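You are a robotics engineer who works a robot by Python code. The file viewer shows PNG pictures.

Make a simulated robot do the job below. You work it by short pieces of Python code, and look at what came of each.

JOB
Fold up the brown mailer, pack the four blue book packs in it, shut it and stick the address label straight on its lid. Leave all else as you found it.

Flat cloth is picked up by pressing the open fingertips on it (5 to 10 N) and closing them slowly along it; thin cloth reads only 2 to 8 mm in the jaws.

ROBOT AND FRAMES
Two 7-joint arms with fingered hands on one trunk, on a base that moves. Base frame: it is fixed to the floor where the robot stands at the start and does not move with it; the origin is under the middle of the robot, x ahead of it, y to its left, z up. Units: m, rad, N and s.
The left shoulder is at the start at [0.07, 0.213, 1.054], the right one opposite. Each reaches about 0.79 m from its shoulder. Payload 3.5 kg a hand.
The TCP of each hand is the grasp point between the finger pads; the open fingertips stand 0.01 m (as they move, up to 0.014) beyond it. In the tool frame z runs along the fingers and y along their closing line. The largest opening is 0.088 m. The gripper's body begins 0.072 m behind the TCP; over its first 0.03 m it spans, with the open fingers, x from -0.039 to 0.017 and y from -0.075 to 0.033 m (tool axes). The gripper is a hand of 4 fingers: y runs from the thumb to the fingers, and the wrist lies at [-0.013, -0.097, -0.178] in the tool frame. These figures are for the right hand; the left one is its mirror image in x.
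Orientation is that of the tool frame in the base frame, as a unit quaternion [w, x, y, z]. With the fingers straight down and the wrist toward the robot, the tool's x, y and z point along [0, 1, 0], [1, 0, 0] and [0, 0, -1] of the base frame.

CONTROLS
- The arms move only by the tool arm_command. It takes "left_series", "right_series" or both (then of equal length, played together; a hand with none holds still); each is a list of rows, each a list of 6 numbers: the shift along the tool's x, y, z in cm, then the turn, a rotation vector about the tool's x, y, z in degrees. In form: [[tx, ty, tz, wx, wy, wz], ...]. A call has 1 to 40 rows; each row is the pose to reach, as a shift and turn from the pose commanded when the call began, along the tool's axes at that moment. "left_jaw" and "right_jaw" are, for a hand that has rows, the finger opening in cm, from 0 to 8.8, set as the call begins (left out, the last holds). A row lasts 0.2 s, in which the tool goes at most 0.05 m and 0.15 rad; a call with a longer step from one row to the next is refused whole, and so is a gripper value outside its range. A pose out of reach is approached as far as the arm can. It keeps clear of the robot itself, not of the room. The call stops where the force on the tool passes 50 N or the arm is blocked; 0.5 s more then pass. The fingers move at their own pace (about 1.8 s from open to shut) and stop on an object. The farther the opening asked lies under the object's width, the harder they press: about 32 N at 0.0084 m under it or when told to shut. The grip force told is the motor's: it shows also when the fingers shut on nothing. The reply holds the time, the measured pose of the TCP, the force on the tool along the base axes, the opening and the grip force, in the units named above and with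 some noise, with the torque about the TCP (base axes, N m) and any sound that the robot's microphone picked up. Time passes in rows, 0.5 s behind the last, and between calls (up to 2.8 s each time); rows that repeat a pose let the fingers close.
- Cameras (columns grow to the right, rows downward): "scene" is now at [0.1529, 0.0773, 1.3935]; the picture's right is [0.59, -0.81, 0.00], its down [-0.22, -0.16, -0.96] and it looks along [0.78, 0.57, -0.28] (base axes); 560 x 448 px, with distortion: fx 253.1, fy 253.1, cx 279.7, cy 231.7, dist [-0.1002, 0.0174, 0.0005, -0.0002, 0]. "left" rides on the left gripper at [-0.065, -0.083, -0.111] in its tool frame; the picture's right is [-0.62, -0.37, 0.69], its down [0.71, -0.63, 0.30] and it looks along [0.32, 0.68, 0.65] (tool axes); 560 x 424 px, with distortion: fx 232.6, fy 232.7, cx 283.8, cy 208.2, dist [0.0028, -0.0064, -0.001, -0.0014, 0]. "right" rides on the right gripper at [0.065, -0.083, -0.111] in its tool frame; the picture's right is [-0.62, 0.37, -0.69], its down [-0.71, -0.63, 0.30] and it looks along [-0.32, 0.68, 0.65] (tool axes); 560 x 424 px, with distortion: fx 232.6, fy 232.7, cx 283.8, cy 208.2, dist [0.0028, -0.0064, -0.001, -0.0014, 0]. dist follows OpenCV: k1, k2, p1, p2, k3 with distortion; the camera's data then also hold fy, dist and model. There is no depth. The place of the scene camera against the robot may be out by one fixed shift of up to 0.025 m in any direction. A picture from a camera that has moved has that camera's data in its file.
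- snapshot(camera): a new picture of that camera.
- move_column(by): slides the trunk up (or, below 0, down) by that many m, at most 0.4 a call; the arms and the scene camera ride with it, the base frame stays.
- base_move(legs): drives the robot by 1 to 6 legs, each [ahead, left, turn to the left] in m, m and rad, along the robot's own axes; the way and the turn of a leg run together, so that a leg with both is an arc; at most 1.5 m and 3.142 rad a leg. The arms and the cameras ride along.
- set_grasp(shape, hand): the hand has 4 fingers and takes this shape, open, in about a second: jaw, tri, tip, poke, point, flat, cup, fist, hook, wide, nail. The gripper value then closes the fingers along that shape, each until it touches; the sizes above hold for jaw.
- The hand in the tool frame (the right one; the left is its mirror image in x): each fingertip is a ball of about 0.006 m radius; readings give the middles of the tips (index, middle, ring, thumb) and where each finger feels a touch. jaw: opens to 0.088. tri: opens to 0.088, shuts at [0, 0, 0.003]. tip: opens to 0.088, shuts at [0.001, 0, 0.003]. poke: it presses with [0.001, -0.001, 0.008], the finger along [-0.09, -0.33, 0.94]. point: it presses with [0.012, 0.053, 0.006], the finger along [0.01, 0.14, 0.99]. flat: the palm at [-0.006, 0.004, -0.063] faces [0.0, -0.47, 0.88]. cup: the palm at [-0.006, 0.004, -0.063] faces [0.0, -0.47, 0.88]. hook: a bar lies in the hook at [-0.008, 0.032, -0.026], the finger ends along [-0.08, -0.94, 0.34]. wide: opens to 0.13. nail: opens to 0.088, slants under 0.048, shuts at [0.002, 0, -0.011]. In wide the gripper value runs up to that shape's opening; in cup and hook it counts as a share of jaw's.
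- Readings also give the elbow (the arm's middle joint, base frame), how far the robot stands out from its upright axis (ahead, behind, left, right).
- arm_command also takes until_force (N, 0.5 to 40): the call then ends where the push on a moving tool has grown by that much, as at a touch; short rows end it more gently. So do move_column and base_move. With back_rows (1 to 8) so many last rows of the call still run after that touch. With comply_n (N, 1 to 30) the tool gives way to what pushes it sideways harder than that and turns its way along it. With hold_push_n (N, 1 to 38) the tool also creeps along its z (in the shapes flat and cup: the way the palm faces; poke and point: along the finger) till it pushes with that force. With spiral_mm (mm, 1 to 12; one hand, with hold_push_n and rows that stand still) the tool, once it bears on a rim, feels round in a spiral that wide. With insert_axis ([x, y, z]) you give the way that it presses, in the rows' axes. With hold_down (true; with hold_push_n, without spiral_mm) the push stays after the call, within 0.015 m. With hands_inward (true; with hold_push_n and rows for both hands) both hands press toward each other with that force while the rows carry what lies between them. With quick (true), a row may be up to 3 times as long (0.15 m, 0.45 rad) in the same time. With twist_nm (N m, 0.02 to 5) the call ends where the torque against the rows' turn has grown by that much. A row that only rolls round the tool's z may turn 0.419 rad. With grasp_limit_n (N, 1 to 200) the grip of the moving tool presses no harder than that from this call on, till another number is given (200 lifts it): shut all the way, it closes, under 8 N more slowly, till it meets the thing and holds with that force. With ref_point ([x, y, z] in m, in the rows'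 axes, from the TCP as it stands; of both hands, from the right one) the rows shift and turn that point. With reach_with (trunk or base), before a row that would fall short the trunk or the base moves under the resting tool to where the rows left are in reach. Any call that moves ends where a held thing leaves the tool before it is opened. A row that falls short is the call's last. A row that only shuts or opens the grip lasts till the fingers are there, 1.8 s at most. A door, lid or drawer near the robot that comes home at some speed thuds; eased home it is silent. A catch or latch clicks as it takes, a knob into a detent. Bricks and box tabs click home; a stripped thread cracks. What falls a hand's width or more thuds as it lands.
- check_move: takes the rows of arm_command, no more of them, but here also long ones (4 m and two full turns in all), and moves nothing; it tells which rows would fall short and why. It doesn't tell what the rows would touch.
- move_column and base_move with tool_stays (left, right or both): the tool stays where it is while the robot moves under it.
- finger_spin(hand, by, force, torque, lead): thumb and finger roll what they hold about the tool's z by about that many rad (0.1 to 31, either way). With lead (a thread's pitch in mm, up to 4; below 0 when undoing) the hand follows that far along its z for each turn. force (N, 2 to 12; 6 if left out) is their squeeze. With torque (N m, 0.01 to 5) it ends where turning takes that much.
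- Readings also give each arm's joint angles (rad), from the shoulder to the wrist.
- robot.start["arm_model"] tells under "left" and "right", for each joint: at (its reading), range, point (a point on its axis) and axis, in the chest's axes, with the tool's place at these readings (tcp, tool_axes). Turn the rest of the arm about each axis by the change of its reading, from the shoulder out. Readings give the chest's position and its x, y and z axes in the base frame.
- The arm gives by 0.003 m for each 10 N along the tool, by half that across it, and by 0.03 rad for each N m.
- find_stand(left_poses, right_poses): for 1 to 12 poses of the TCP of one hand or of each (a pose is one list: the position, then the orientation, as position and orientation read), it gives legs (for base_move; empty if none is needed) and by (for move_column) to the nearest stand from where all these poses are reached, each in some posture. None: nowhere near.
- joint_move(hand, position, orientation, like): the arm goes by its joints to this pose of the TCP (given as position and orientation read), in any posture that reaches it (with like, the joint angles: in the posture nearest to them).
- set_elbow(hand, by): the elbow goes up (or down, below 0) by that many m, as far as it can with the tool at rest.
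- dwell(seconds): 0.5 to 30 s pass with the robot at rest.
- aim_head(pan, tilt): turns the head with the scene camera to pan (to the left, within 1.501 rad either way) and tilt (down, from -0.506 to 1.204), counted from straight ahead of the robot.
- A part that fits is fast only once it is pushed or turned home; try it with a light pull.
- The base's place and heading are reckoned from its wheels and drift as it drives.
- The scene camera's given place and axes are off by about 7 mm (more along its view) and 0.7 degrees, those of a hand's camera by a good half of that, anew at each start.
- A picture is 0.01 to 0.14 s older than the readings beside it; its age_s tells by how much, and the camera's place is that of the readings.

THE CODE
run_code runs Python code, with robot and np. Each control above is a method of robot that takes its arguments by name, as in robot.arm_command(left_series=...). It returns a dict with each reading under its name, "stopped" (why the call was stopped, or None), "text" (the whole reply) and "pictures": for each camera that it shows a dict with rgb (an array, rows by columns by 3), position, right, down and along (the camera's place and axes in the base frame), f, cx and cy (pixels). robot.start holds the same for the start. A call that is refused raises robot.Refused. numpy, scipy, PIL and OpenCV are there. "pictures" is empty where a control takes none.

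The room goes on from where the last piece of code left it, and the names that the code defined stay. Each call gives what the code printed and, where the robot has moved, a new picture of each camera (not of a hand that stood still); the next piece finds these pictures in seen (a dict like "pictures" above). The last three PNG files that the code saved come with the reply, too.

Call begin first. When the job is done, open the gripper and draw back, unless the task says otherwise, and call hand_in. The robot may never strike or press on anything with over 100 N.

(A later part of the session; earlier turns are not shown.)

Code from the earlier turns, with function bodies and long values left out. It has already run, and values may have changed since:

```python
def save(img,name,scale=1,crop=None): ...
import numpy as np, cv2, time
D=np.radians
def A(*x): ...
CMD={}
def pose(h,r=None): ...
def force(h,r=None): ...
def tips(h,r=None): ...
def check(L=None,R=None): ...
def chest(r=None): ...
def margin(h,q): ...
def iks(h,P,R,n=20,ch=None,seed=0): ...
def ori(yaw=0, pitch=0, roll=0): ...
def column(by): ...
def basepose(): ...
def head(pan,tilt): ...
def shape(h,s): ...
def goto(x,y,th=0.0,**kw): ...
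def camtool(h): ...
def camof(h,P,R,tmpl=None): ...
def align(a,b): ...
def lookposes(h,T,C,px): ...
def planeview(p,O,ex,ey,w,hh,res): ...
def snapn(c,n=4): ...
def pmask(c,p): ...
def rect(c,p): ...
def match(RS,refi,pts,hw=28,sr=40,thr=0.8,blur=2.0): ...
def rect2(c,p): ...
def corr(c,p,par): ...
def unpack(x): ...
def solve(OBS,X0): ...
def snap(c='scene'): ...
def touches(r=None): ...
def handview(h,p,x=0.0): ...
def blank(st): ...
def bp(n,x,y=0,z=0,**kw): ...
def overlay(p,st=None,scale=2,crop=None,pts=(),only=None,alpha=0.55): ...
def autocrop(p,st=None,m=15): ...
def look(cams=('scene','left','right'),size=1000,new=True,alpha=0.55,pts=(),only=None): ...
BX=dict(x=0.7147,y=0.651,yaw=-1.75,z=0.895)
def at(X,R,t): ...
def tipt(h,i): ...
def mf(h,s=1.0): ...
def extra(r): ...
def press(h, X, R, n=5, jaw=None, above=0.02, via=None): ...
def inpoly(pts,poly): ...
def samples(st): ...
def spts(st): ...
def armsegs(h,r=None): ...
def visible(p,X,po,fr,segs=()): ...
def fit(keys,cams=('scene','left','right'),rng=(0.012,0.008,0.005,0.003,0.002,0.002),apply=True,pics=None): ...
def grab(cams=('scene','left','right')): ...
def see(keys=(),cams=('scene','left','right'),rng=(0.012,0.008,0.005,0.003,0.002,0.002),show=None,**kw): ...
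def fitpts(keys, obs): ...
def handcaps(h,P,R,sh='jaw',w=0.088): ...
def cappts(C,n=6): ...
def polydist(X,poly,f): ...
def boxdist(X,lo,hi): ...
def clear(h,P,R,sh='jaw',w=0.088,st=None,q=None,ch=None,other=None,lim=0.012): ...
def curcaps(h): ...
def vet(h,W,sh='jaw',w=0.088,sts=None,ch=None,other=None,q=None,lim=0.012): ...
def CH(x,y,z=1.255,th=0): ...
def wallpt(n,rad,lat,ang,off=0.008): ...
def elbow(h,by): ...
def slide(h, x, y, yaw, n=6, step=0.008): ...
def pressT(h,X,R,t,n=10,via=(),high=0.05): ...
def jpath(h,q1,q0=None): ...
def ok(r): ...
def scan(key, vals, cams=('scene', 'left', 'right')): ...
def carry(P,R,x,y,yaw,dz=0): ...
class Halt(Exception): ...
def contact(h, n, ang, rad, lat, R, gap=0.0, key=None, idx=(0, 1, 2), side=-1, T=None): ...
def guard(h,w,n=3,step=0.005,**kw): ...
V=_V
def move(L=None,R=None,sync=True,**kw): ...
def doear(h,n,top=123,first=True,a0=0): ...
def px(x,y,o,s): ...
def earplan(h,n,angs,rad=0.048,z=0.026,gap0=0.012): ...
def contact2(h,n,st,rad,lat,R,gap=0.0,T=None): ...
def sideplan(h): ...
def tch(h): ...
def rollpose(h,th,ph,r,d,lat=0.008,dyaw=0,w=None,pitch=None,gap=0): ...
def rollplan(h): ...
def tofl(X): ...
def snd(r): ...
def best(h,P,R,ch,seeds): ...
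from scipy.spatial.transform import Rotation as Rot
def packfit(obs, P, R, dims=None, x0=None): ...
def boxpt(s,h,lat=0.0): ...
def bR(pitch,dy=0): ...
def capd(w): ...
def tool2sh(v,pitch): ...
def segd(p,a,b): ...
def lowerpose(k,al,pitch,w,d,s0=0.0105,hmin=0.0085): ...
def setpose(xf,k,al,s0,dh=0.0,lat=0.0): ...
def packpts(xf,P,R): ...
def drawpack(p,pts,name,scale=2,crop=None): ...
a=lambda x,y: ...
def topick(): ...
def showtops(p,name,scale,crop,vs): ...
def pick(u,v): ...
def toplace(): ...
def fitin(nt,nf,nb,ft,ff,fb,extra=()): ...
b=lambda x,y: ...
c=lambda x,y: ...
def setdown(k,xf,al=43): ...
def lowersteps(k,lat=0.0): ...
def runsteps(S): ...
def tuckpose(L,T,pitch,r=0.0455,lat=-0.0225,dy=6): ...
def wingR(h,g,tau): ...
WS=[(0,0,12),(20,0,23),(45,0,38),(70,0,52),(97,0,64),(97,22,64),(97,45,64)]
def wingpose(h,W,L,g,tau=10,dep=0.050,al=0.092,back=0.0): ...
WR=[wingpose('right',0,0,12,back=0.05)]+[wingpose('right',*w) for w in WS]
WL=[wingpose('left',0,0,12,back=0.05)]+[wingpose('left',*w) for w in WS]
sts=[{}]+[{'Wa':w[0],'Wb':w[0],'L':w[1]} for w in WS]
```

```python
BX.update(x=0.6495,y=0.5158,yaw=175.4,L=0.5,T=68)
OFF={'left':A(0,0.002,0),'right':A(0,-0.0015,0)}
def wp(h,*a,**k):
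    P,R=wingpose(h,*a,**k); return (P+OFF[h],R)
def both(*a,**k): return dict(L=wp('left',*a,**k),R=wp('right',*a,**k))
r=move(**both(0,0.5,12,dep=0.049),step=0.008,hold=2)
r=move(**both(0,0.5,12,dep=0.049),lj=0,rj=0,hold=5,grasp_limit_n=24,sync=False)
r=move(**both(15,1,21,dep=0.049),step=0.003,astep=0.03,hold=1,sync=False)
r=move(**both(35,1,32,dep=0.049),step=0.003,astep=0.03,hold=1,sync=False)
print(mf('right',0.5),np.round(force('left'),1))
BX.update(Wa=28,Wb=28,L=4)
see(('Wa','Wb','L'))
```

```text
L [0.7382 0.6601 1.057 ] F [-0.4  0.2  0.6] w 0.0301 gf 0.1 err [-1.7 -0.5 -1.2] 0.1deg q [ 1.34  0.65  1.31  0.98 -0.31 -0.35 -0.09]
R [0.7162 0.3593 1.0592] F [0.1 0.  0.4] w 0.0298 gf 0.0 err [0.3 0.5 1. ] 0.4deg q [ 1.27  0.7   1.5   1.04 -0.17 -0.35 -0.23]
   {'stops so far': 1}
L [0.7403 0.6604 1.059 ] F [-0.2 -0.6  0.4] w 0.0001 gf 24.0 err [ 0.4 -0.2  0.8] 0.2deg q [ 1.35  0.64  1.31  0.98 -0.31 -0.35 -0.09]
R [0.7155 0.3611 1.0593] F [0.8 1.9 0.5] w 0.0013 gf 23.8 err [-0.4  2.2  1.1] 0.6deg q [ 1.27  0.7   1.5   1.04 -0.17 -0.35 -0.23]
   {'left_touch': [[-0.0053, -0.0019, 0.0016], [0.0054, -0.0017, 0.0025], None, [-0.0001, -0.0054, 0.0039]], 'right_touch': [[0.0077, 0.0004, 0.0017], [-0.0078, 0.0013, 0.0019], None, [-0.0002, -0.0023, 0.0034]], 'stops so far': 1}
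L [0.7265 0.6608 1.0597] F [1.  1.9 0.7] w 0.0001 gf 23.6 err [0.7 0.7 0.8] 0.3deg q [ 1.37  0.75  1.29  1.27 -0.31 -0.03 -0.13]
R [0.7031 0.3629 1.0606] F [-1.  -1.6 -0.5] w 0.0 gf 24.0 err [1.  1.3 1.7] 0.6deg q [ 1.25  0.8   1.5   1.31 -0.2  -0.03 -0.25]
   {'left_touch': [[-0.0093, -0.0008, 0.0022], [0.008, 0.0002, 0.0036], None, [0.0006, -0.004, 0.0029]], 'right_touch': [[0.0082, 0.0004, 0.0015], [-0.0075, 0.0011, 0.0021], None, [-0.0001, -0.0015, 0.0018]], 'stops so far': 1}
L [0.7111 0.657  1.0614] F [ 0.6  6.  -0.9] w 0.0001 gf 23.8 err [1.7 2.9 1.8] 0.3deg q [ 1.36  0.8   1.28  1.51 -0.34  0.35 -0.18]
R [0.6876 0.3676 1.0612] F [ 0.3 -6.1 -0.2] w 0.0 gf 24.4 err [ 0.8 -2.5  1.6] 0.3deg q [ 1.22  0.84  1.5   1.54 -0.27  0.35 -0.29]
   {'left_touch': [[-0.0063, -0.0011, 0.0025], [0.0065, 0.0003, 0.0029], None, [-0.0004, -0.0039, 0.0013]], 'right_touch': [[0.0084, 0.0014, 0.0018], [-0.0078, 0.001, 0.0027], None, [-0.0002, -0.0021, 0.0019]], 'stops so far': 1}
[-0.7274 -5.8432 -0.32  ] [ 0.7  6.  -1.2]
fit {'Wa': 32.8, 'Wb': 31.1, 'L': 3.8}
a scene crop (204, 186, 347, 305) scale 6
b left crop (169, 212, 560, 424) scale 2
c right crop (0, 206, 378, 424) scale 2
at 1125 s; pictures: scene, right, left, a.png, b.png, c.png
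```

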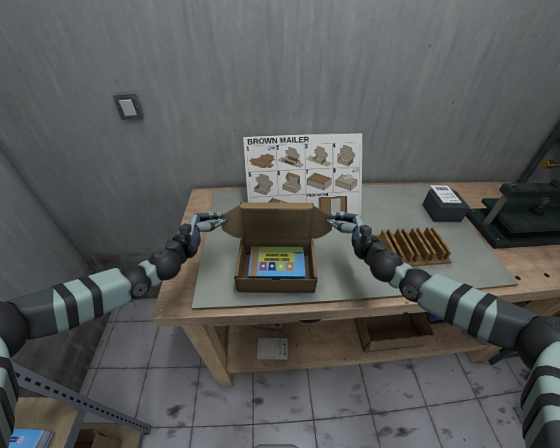

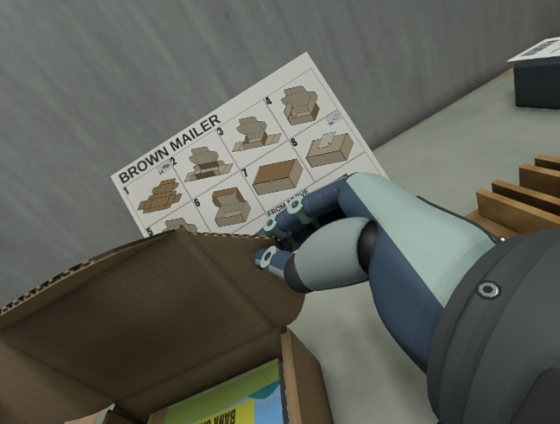

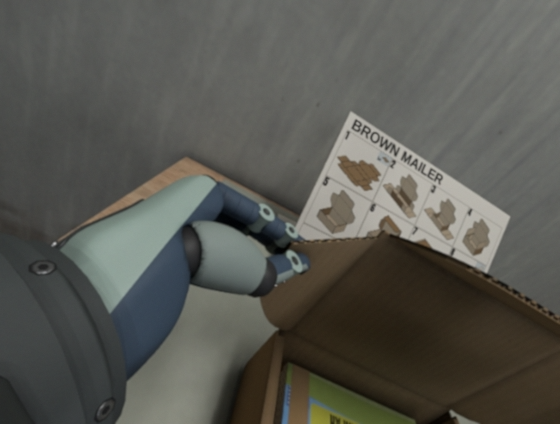

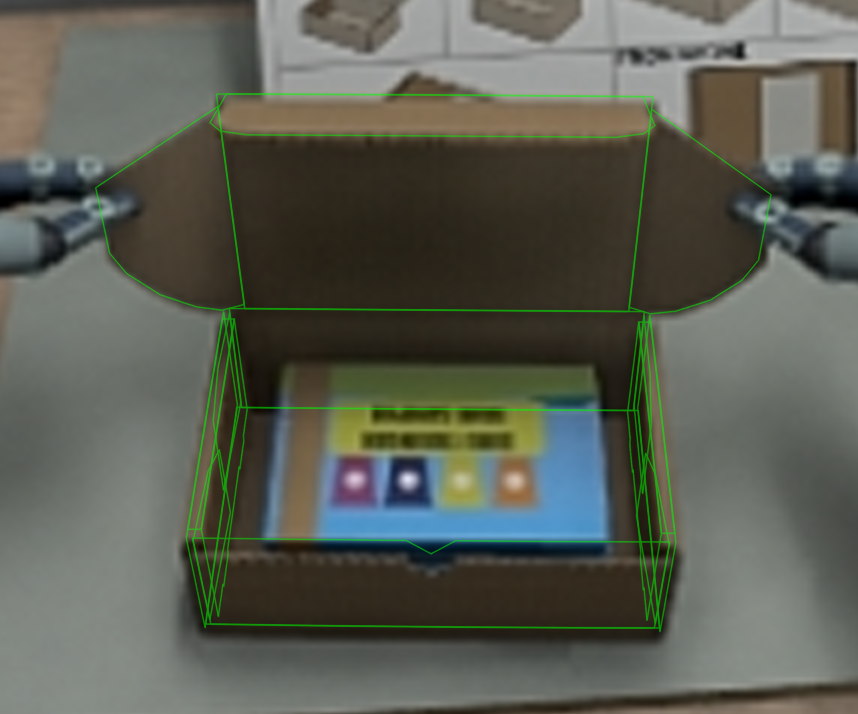

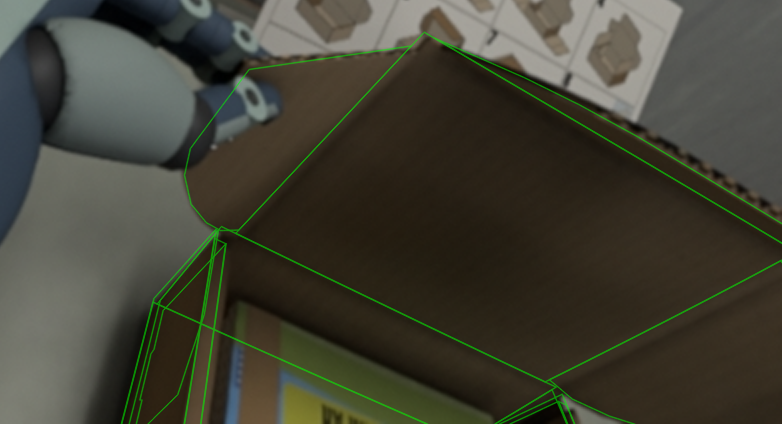

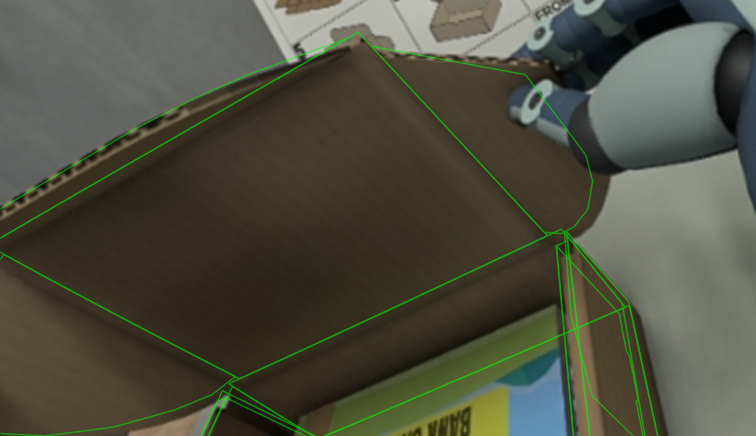

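```python
BX['x']-=0.002
r=move(**both(60,0.5,46,dep=0.049),step=0.004,astep=0.035,hold=1,sync=False)
r=move(**both(80,0.5,56,dep=0.049),step=0.004,astep=0.035,hold=1,sync=False)
r=move(**both(97,0.5,64,dep=0.049),step=0.004,astep=0.035,hold=1,sync=False)
print(mf('right',0.5),np.round(force('left'),1))
BX.update(Wa=92,Wb=92,L=1)
see(('x','y','yaw','Wa','Wb','L'))
```

```text
L [0.6946 0.6403 1.0618] F [ 0.5  4.8 -2.1] w 0.0001 gf 24.8 err [2.7 0.9 1.2] 0.5deg q [ 1.3   0.74  1.31  1.67 -0.48  0.8  -0.32]
R [0.6722 0.3855 1.0612] F [ 0.5 -3.8  0.1] w 0.0 gf 23.6 err [ 0.3 -1.7  0.6] 0.3deg q [ 1.18  0.77  1.48  1.7  -0.46  0.78 -0.42]
   {'left_touch': [[-0.0092, -0.0011, 0.004], [0.0056, -0.0015, 0.0048], None, [0.0006, -0.0046, 0.0022]], 'right_touch': [[0.0064, 0.001, 0.0031], [-0.0077, 0.0005, 0.0053], None, [0.001, -0.0022, 0.0007]], 'stops so far': 1}
L [0.6875 0.6264 1.062 ] F [ 0.2  7.7 -1. ] w 0.0001 gf 23.9 err [3.1 2.8 1.1] 0.7deg q [ 1.31  0.61  1.26  1.68 -0.66  1.1  -0.42]
R [0.666  0.4006 1.0619] F [-1.3 -6.9  1.5] w 0.0001 gf 24.0 err [-0.9 -3.3  1. ] 0.2deg q [ 1.18  0.63  1.41  1.69 -0.75  1.06 -0.62]
   {'left_touch': [[-0.008, -0.0003, 0.0037], [0.0061, -0.0011, 0.0079], None, [-0.0012, -0.0056, -0.0009]], 'right_touch': [[0.0032, 0.0009, 0.0032], [-0.0039, 0.002, 0.0074], None, [0.0, -0.0047, -0.0009]], 'stops so far': 1}
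L [0.6842 0.6139 1.0615] F [-0.2 11.5 -0.9] w 0.0001 gf 24.7 err [1.8 4.9 0.5] 1.5deg q [ 1.35  0.46  1.16  1.61 -0.8   1.34 -0.46]
R [0.6662 0.4125 1.063 ] F [ -2.3 -11.2   1.6] w 0.0009 gf 24.1 err [-1.2 -6.2  2. ] 1.2deg q [ 1.26  0.45  1.24  1.59 -1.04  1.31 -0.73]
   {'left_touch': [[-0.0053, 0.0, 0.0045], [0.0042, 0.0014, 0.0089], None, [-0.0004, -0.0071, -0.0041]], 'right_touch': [[0.0062, 0.002, 0.005], [-0.0041, 0.0029, 0.0079], None, [-0.0007, -0.0063, -0.0064]], 'stops so far': 1}
[ -2.6064 -11.7875   2.11  ] [ 1.4 11.6 -1.8]
fit {'x': 0.6445, 'y': 0.513, 'yaw': 175.8, 'Wa': 280.5, 'Wb': 85.6, 'L': -0.6}
a scene crop (220, 182, 332, 307) scale 6
b left crop (57, 181, 560, 424) scale 2
c right crop (0, 169, 495, 424) scale 2
at 1131 s; pictures: scene, right, left, a.png, b.png, c.png
```

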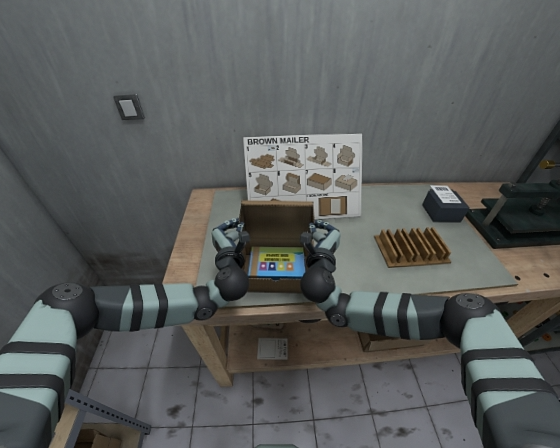

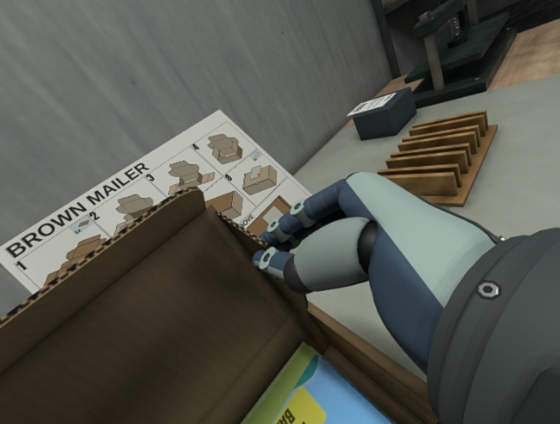

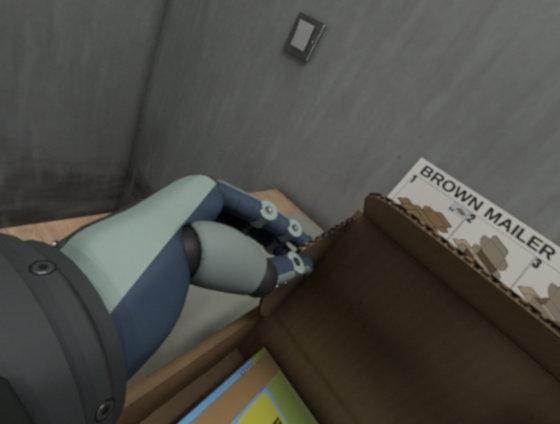

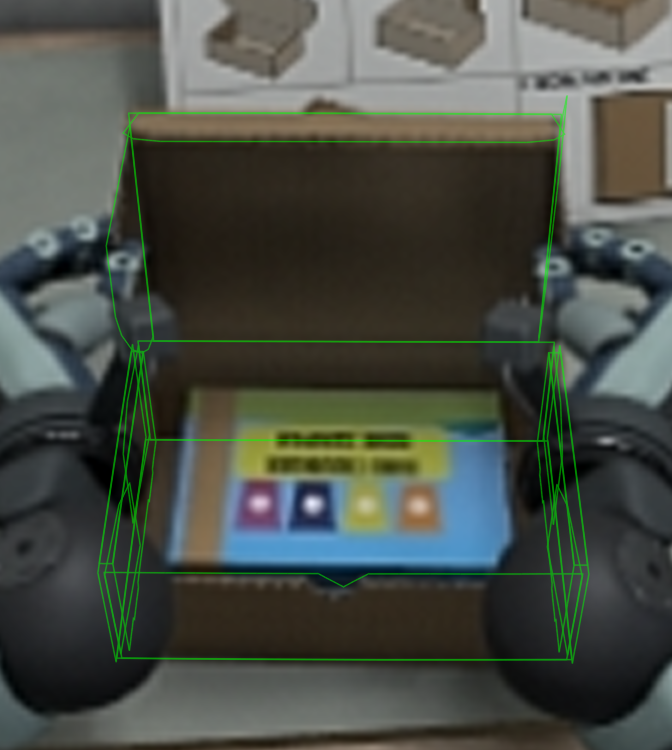

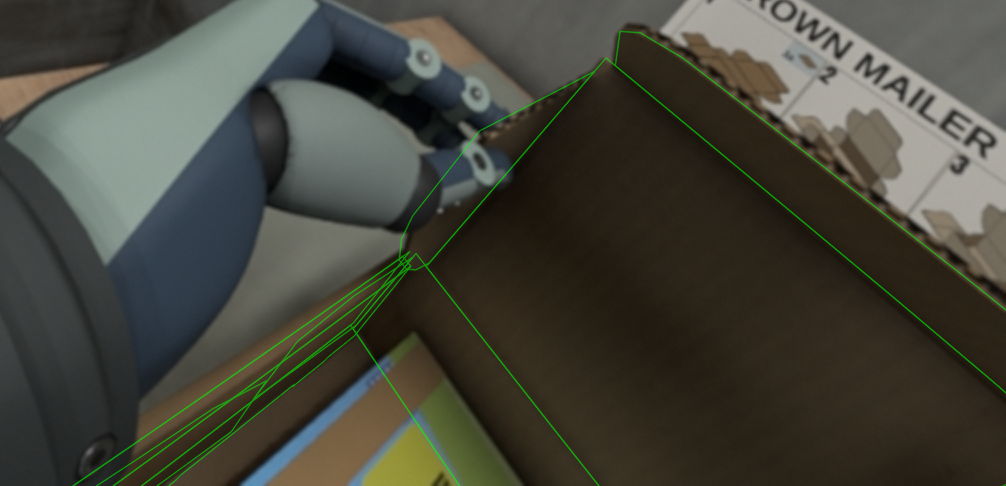

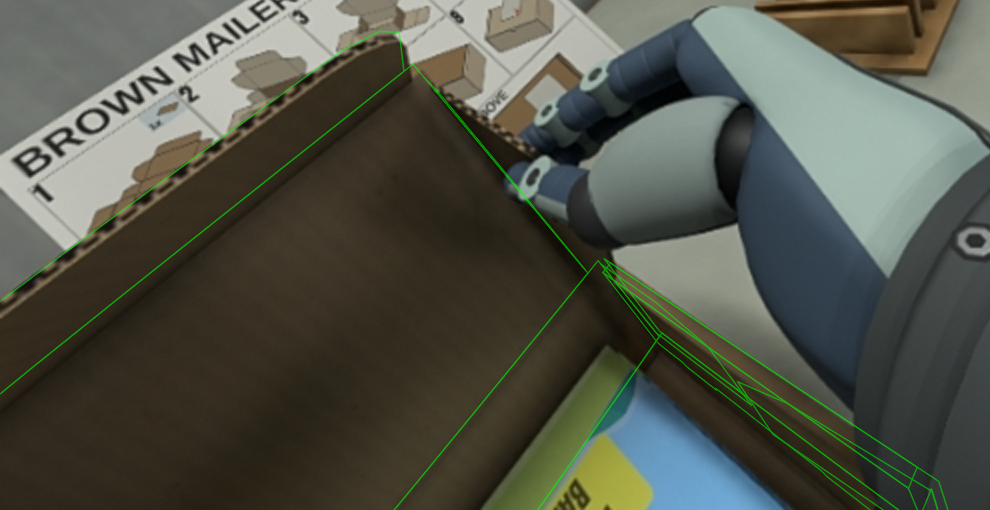

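```python
BX.update(x=0.646,y=0.5145,yaw=175.6,Wa=86,Wb=86,L=0)
print(check(**both(95,0,72,dep=0.049))['text'][:200])
r=move(**both(95,0,72,dep=0.049),step=0.003,astep=0.03,hold=2,sync=False,grasp_limit_n=11)
print(mf('right',0.5),np.round(force('left'),1))
print(np.round([tofl(t) for t in tips('right')],4)); print(np.round([tofl(t) for t in tips('left')],4))
BX.update(Wa=92,Wb=92)
see(('Wb','L'))
```

```text
every row is in reach
left fingertips at the last pose, as now bent (base frame): [[0.364, 0.843, 1.072], [0.361, 0.843, 1.055], [0.302, 0.835, 1.051], [0.363, 0.832, 1.063]]
right fingertips at the last pose, as now bent (base frame): [[0.432, 0.659, 1.067], [0.43, 0.657, 1.056], [0.379, 0.627, 1.052], [0.423, 0.667, 1.062]]
every row is in reach
left fingertips at the last pose, as now bent (base frame): [[0.364, 0.843, 1.072], [0.361, 0.843, 1.055], [0.302, 0.835, 1.051], [0.363, 0.832, 1.063]]
right fingertips at the l
L [0.6838 0.6106 1.0638] F [ 0.9  3.9 -1.6] w 0.0001 gf 10.7 err [2.7 1.4 2.5] 0.6deg q [ 1.4   0.34  1.09  1.54 -0.86  1.53 -0.42]
R [0.6668 0.4158 1.0624] F [ 0.1 -3.5 -1. ] w 0.0001 gf 11.6 err [ 0.4 -0.3  1.1] 0.4deg q [ 1.34  0.33  1.09  1.5  -1.18  1.51 -0.73]
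   {'left_touch': [[-0.0074, -0.0013, 0.0044], [0.006, -0.0015, 0.0078], None, [0.0015, -0.0064, -0.001]], 'right_touch': [[0.0078, 0.0017, 0.005], [-0.0034, 0.0026, 0.0074], None, [-0.0007, -0.0039, -0.0024]], 'stops so far': 1}
[ 0.0166 -3.9721 -1.17  ] [-0.2  4.8 -1. ]
[[-0.035   0.1002  0.1745]
 [-0.0313  0.1004  0.1594]
 [ 0.0282  0.1113  0.1569]
 [-0.0269  0.0895  0.1655]]
[[-0.0356 -0.0992  0.1743]
 [-0.0329 -0.0998  0.16  ]
 [ 0.0254 -0.113   0.158 ]
 [-0.0307 -0.089   0.1666]]
fit {'Wb': 94.1, 'L': -0.2}
a scene crop (220, 185, 331, 306) scale 6
b left crop (53, 176, 466, 424) scale 2
c right crop (84, 169, 494, 424) scale 2
at 1133 s; pictures: scene, right, left, a.png, b.png, c.png
```

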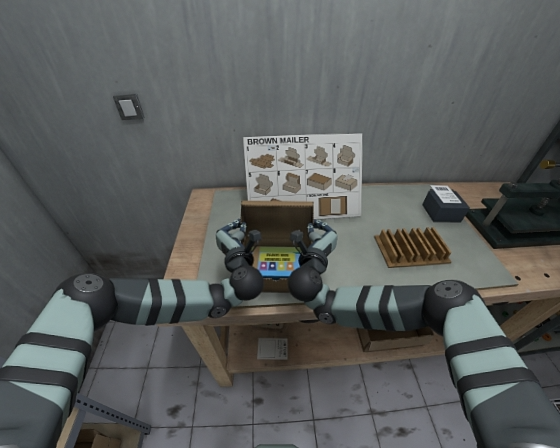

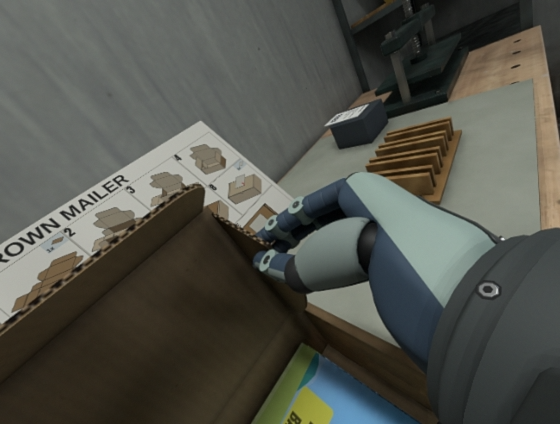

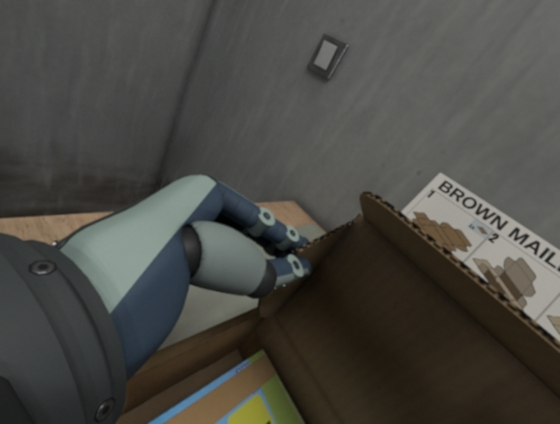

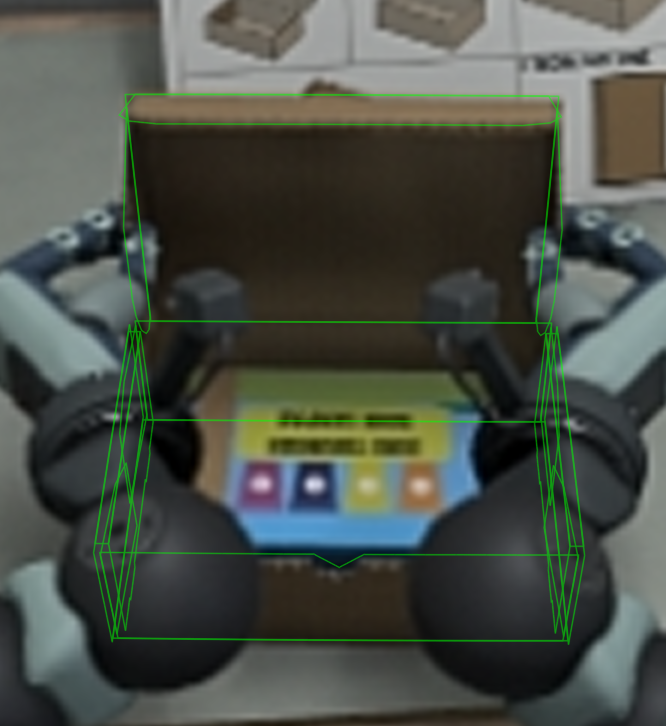

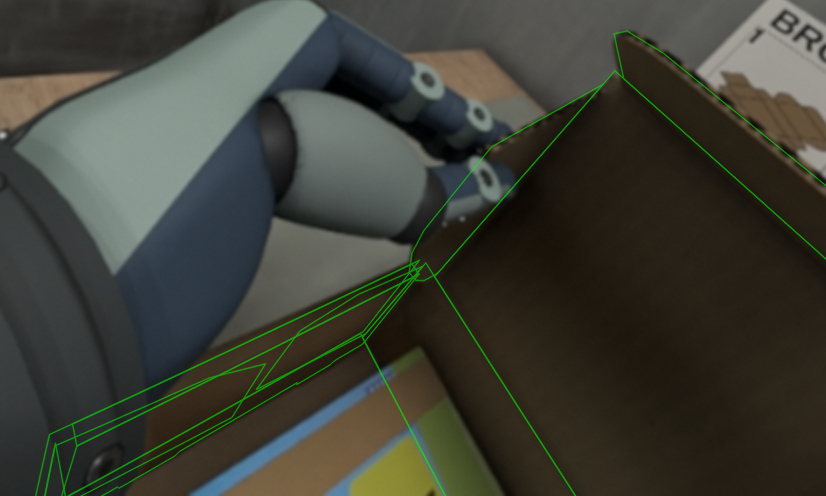

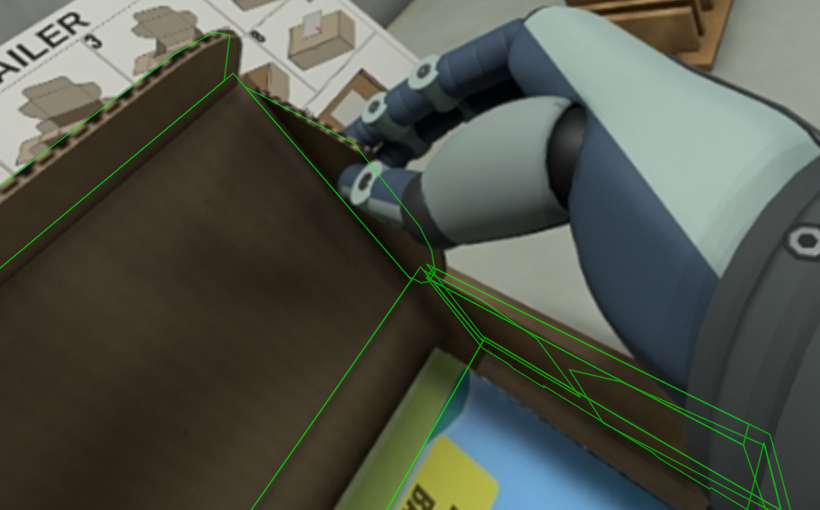

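```python
BX.update(Wa=93.5,Wb=93.5,x=0.643,L=-2)
fit(('x','y','yaw','L','F'),cams=('scene',))
print({k:round(BX[k],4) for k in ('x','y','yaw','L','F','B')})
see(('x','y','yaw','L'))
for h in ('right','left'):
    k='Wa' if h=='right' else 'Wb'; sg=1 if h=='right' else -1
    O=bp(k,0,0,0); ax=[bp(k,*e)-O for e in np.eye(3)]
    P,R=pose(h); X=P+R@A(0,-0.001,0.003)
    print(h,np.round([(X-O)@a for a in ax],4))
```

```text
fit {'x': 0.6437, 'y': 0.5139, 'yaw': 175.2, 'L': -0.9, 'F': 95.9}
{'x': 0.6437, 'y': 0.5139, 'yaw': 175.1666, 'L': -0.9077, 'F': 95.8596, 'B': 86.2809}
fit {'x': 0.643, 'y': 0.5149, 'yaw': 174.2, 'L': -0.7}
a scene crop (219, 185, 331, 308) scale 6
b left crop (52, 176, 465, 424) scale 2
c right crop (86, 168, 504, 424) scale 2
right [0.0443 0.0928 0.0004]
left [ 0.047  -0.094  -0.0028]
at 1133 s; pictures: a.png, b.png, c.png
```

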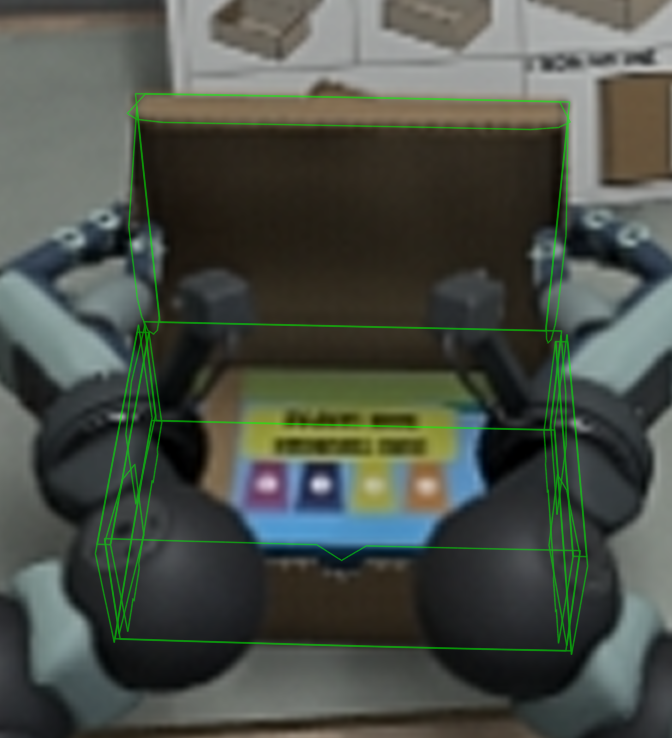

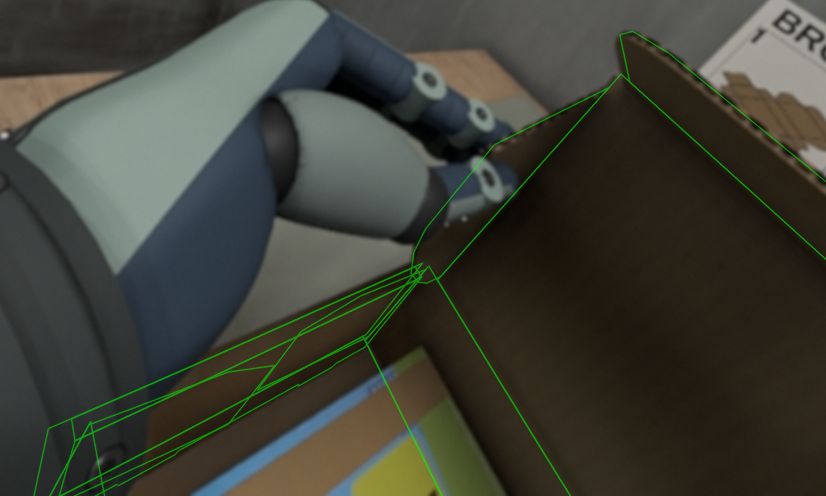

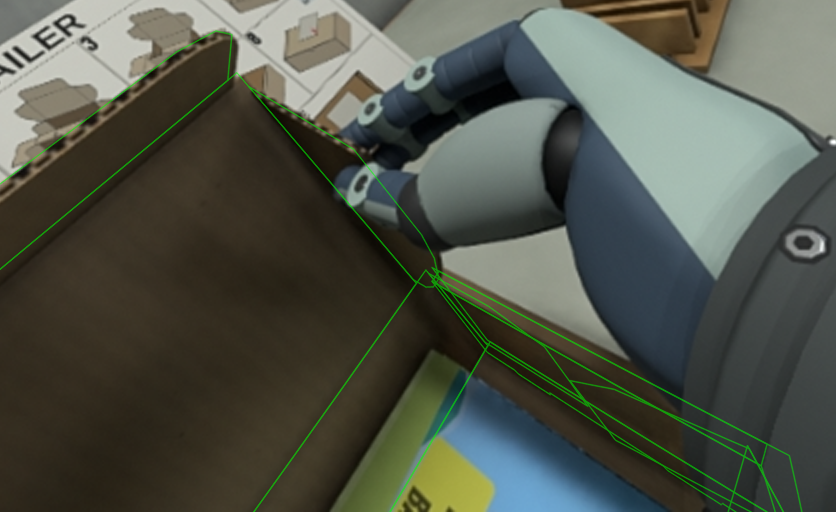

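```python
BX.update(x=0.644,y=0.5145,yaw=175.3,L=-0.7,F=87,Wa=95,Wb=95)
HP=bp('L',0,0,0); HA=bp('L',0,-1,0)-HP   # hinge point, axis toward the right (-v)
lat=HA.copy()
sgn=1 if (Rot.from_rotvec(HA*0.1).apply(A(0,0,1)))[0]<0 else -1
C0={h:(CMD[h][0].copy(),CMD[h][1].copy()) for h in ('left','right')}
def lead(h,dL,inw=0.0015,dr=0.0,dtau=0):
    P,R=C0[h]; tp=A(0,-0.001,0.003); X=P+R@tp
    d=X-HP; dl=(d@HA)*HA; rad=d-dl; rad=rad*(1+dr/np.linalg.norm(rad))
    X2=HP+dl+Rot.from_rotvec(HA*sgn*D(dL)).apply(rad)+(-1 if h=='right' else 1)*inw*HA
    R2=Rot.from_rotvec(HA*sgn*D(dtau)).as_matrix()@R
    return at(X2,R2,tp)
def leadto(a,b,n=None,**k):
    n=n or max(1,int(abs(b-a)/2.5)); ts=np.linspace(a,b,n+1)[1:]
    return move(L=[lead('left',t,**k) for t in ts],R=[lead('right',t,**k) for t in ts],step=0.01,hold=1,sync=False)
print(check(L=[lead('left',t) for t in (0,15,30,46)],R=[lead('right',t) for t in (0,15,30,46)])['text'][:120])
r=move(L=lead('left',0),R=lead('right',0),hold=1,sync=False,quiet=True)
r=leadto(0,14)
r=leadto(14,28)
print(mf('right',0.5),np.round(force('left'),1))
BX['L']=26
see(('x','L'))
```

```text
every row is in reach
left fingertips at the last pose, as now bent (base frame): [[0.313, 0.822, 1.01], [0.311, 0.822, 0.995], [0.251, 0.814, 0.992], [0.311, 0.811, 1.002]]
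right fingertips at the last pose, as now bent (base frame): [[0.381, 0.641, 1.012], [0.378, 0.639, 0.997], [0.326, 0.609, 0.994], [0.37, 0.649, 1.004]]
every row is in reach
left fingertips at the last pose, as now bent (base frame): [[0.313, 0.822, 1.01], [0.311, 0.822, 
L [0.6623 0.6102 1.0517] F [0.2 5.  2.6] w 0.0001 gf 10.4 err [3.  0.7 3.2] 0.8deg q [ 1.46  0.3   0.91  1.58 -0.93  1.62 -0.33]
R [0.6456 0.4178 1.0521] F [ 0.8 -3.6  1.1] w 0.0014 gf 11.4 err [ 0.7 -1.5  3.3] 0.2deg q [ 1.45  0.28  0.84  1.55 -1.24  1.63 -0.58]
   {'left_touch': [[-0.0072, 0.0002, 0.005], [0.0059, -0.0004, 0.008], None, [0.0011, -0.0064, -0.0018]], 'right_touch': [[0.008, 0.0027, 0.0049], [-0.004, 0.0018, 0.0083], None, [-0.0013, -0.0049, -0.0016]], 'stops so far': 1}
L [0.6429 0.6121 1.0342] F [0.4 4.1 4. ] w 0.0001 gf 10.8 err [1.6 1.1 3.4] 0.8deg q [ 1.5   0.27  0.78  1.64 -0.97  1.69 -0.25]
R [0.6272 0.4211 1.0351] F [ 0.7 -4.7  2.7] w 0.002 gf 10.7 err [0.3 0.3 3.7] 0.2deg q [ 1.52  0.23  0.69  1.62 -1.21  1.72 -0.4 ]
   {'left_touch': [[-0.0086, 0.0005, 0.0047], [0.0064, 0.0002, 0.0076], None, [0.0001, -0.0061, -0.0006]], 'right_touch': [[0.0074, 0.0016, 0.0054], [-0.0036, 0.0017, 0.0075], None, [-0.0014, -0.005, -0.0026]], 'stops so far': 1}
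[ 0.0628 -4.2036  2.11  ] [-0.5  3.7  4.1]
fit {'x': 0.6422, 'L': 24.6}
a scene crop (219, 202, 331, 307) scale 6
b left crop (122, 171, 508, 424) scale 2
c right crop (51, 167, 433, 424) scale 2
at 1136 s; pictures: scene, right, left, a.png, b.png, c.png
```

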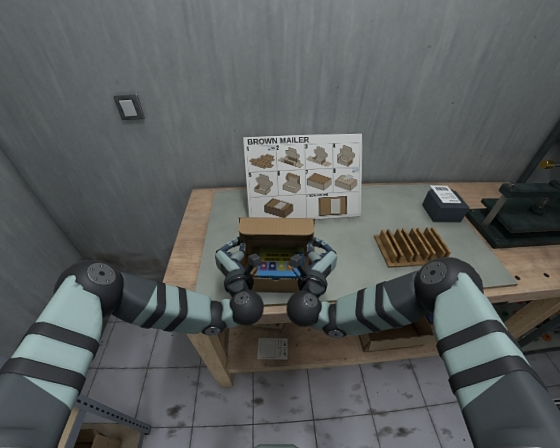

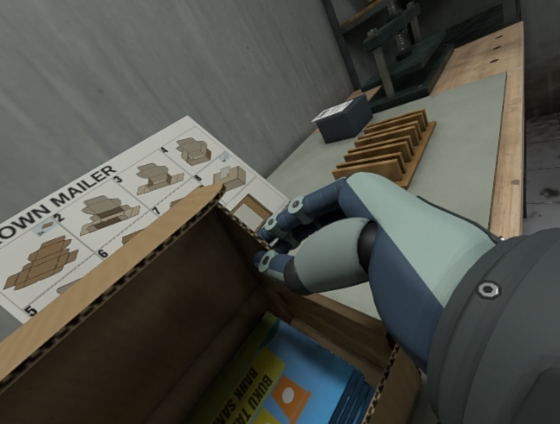

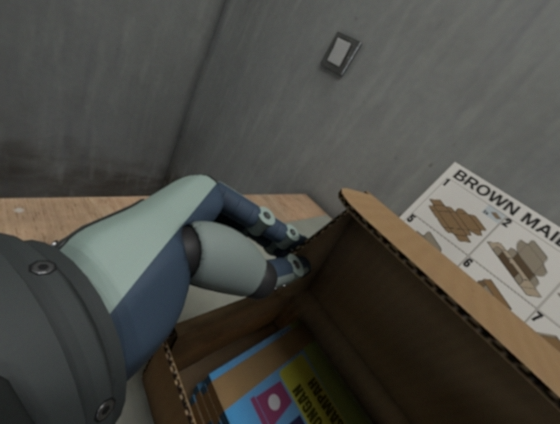

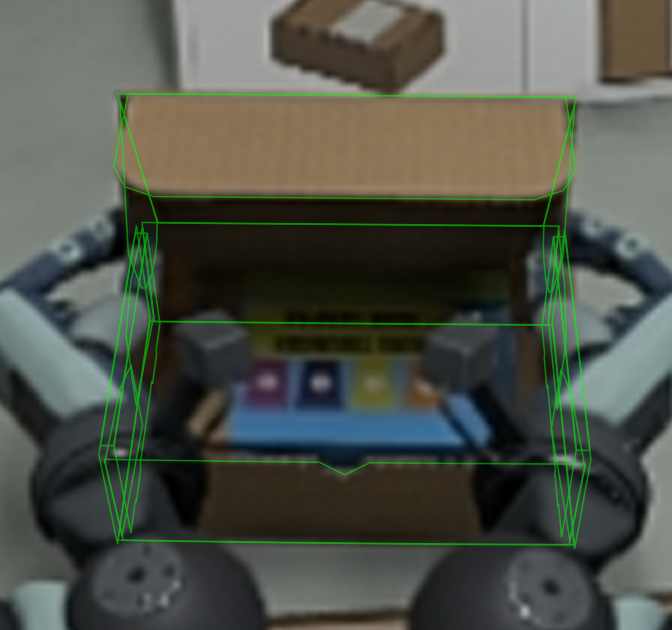

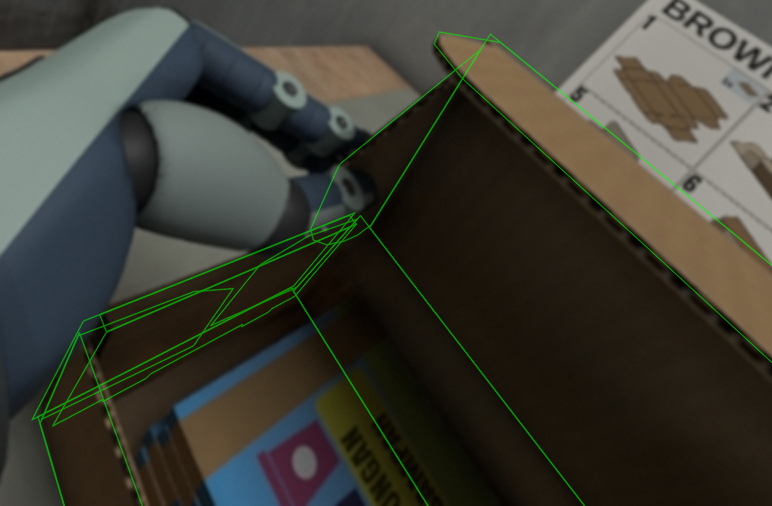

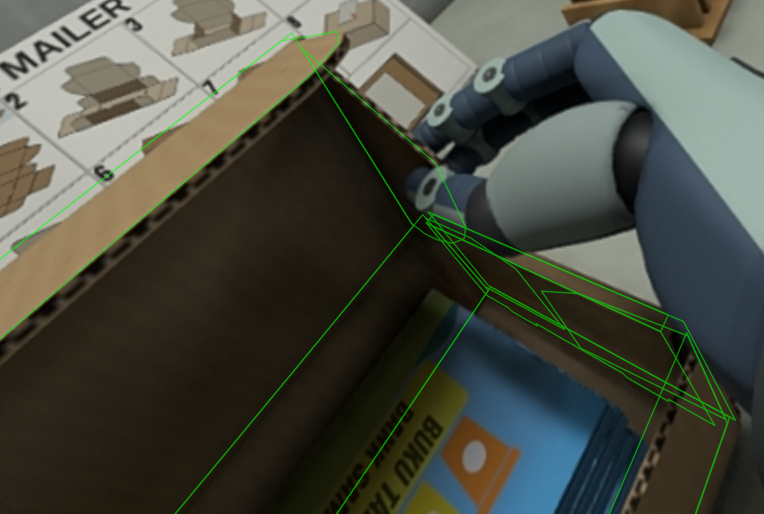

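```python
for t in (42,49,54):
    for h in ('left','right'):
        vet(h,[lead(h,t)],'jaw',w=0.002,sts=[{'L':t-3}],lim=0.014)
r=leadto(28,40,dr=0.001)
r=leadto(40,49,dr=0.001)
print(mf('right',0.5),np.round(force('left'),1))
BX['L']=46
see(('x','L'))
save(V['left']['rgb'],'b.png',5,crop=(160,190,370,390)); save(V['right']['rgb'],'c.png',5,crop=(190,190,400,390))
```

```text
0 [0.628 0.612 1.009] ok [ 1.5  0.2  0.7  1.6 -1.   1.7 -0.2] m0.30 {'thT|Wb': -3, 'th1|Wb': 1, 'idxT|Wb': 1, 'midT|Wb': 3, 'rngT|Wb': 6, 'idx1|Wb': 11}
0 [0.614 0.422 1.01 ] ok [ 1.5  0.2  0.6  1.6 -1.2  1.8 -0.3] m0.24 {'thT|Wa': -1, 'idxT|Wa': -1, 'midT|Wa': 1, 'th1|Wa': 1, 'rngT|Wa': 4, 'idx1|Wa': 9}
0 [0.624 0.612 0.997] ok [ 1.5  0.2  0.7  1.6 -1.   1.7 -0.1] m0.29 {'thT|Wb': -3, 'th1|Wb': 0, 'idxT|Wb': 1, 'rngT|Ib': 2, 'midT|Wb': 3, 'rngT|Ob': 3}
0 [0.609 0.422 0.998] ok [ 1.5  0.2  0.6  1.6 -1.2  1.8 -0.3] m0.23 {'thT|Wa': -1, 'idxT|Wa': -1, 'midT|Wa': 1, 'th1|Wa': 1, 'rngT|Ia': 3, 'rngT|Oa': 4}
0 [0.621 0.613 0.989] ok [ 1.5  0.2  0.6  1.6 -1.   1.7 -0.1] m0.29 {'rngT|Ob': -5, 'rngT|Ib': -5, 'rngT|Fb': -4, 'thT|Wb': -3, 'th1|Wb': 0, 'idxT|Wb': 1}
0 [0.607 0.422 0.99 ] ok [ 1.5  0.1  0.6  1.6 -1.2  1.8 -0.3] m0.23 {'rngT|Ia': -6, 'rngT|Oa': -5, 'rngT|Fa': -3, 'thT|Wa': -1, 'idxT|Wa': -1, 'midT|Wa': 1}
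L [0.6297 0.6128 1.0173] F [-0.   4.2  2.5] w 0.0001 gf 11.1 err [0.9 0.9 4.3] 0.8deg q [ 1.51  0.22  0.7   1.64 -0.98  1.73 -0.18]
R [0.6129 0.421  1.0168] F [-1.4 -3.1  2.1] w 0.0 gf 10.8 err [-1.4 -0.9  3. ] 0.2deg q [ 1.53  0.18  0.59  1.63 -1.22  1.77 -0.31]
   {'left_touch': [[-0.0082, -0.0007, 0.0053], [0.0052, -0.0003, 0.0083], None, [0.0015, -0.0052, -0.0013]], 'right_touch': [[0.0088, 0.002, 0.0045], [-0.0047, 0.0021, 0.0079], None, [-0.0002, -0.0042, -0.0019]], 'stops so far': 1}
L [0.6232 0.6129 1.0011] F [-2.   3.5  3.7] w 0.0001 gf 10.9 err [0.5 0.4 3.4] 0.6deg q [ 1.49  0.2   0.65  1.62 -0.98  1.74 -0.13]
R [0.6064 0.4218 1.0026] F [-1.7 -1.5  2.3] w 0.0014 gf 11.4 err [-1.6 -0.6  3.9] 0.4deg q [ 1.51  0.16  0.55  1.61 -1.22  1.78 -0.26]
   {'left_touch': [[-0.0078, -0.0002, 0.0052], [0.0052, 0.0002, 0.0082], None, [-0.0003, -0.0062, -0.0023]], 'right_touch': [[0.0073, 0.0026, 0.0039], [-0.0053, 0.002, 0.0078], None, [0.0004, -0.0039, -0.002]], 'stops so far': 1}
[-1.4965 -2.5345  2.2   ] [-1.6  3.9  2.7]
fit {'x': 0.6432, 'L': 44.7}
a scene crop (220, 219, 331, 307) scale 6
b left crop (161, 158, 552, 424) scale 2
c right crop (7, 157, 395, 424) scale 2
at 1139 s; pictures: scene, right, left, a.png, b.png, c.png
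```

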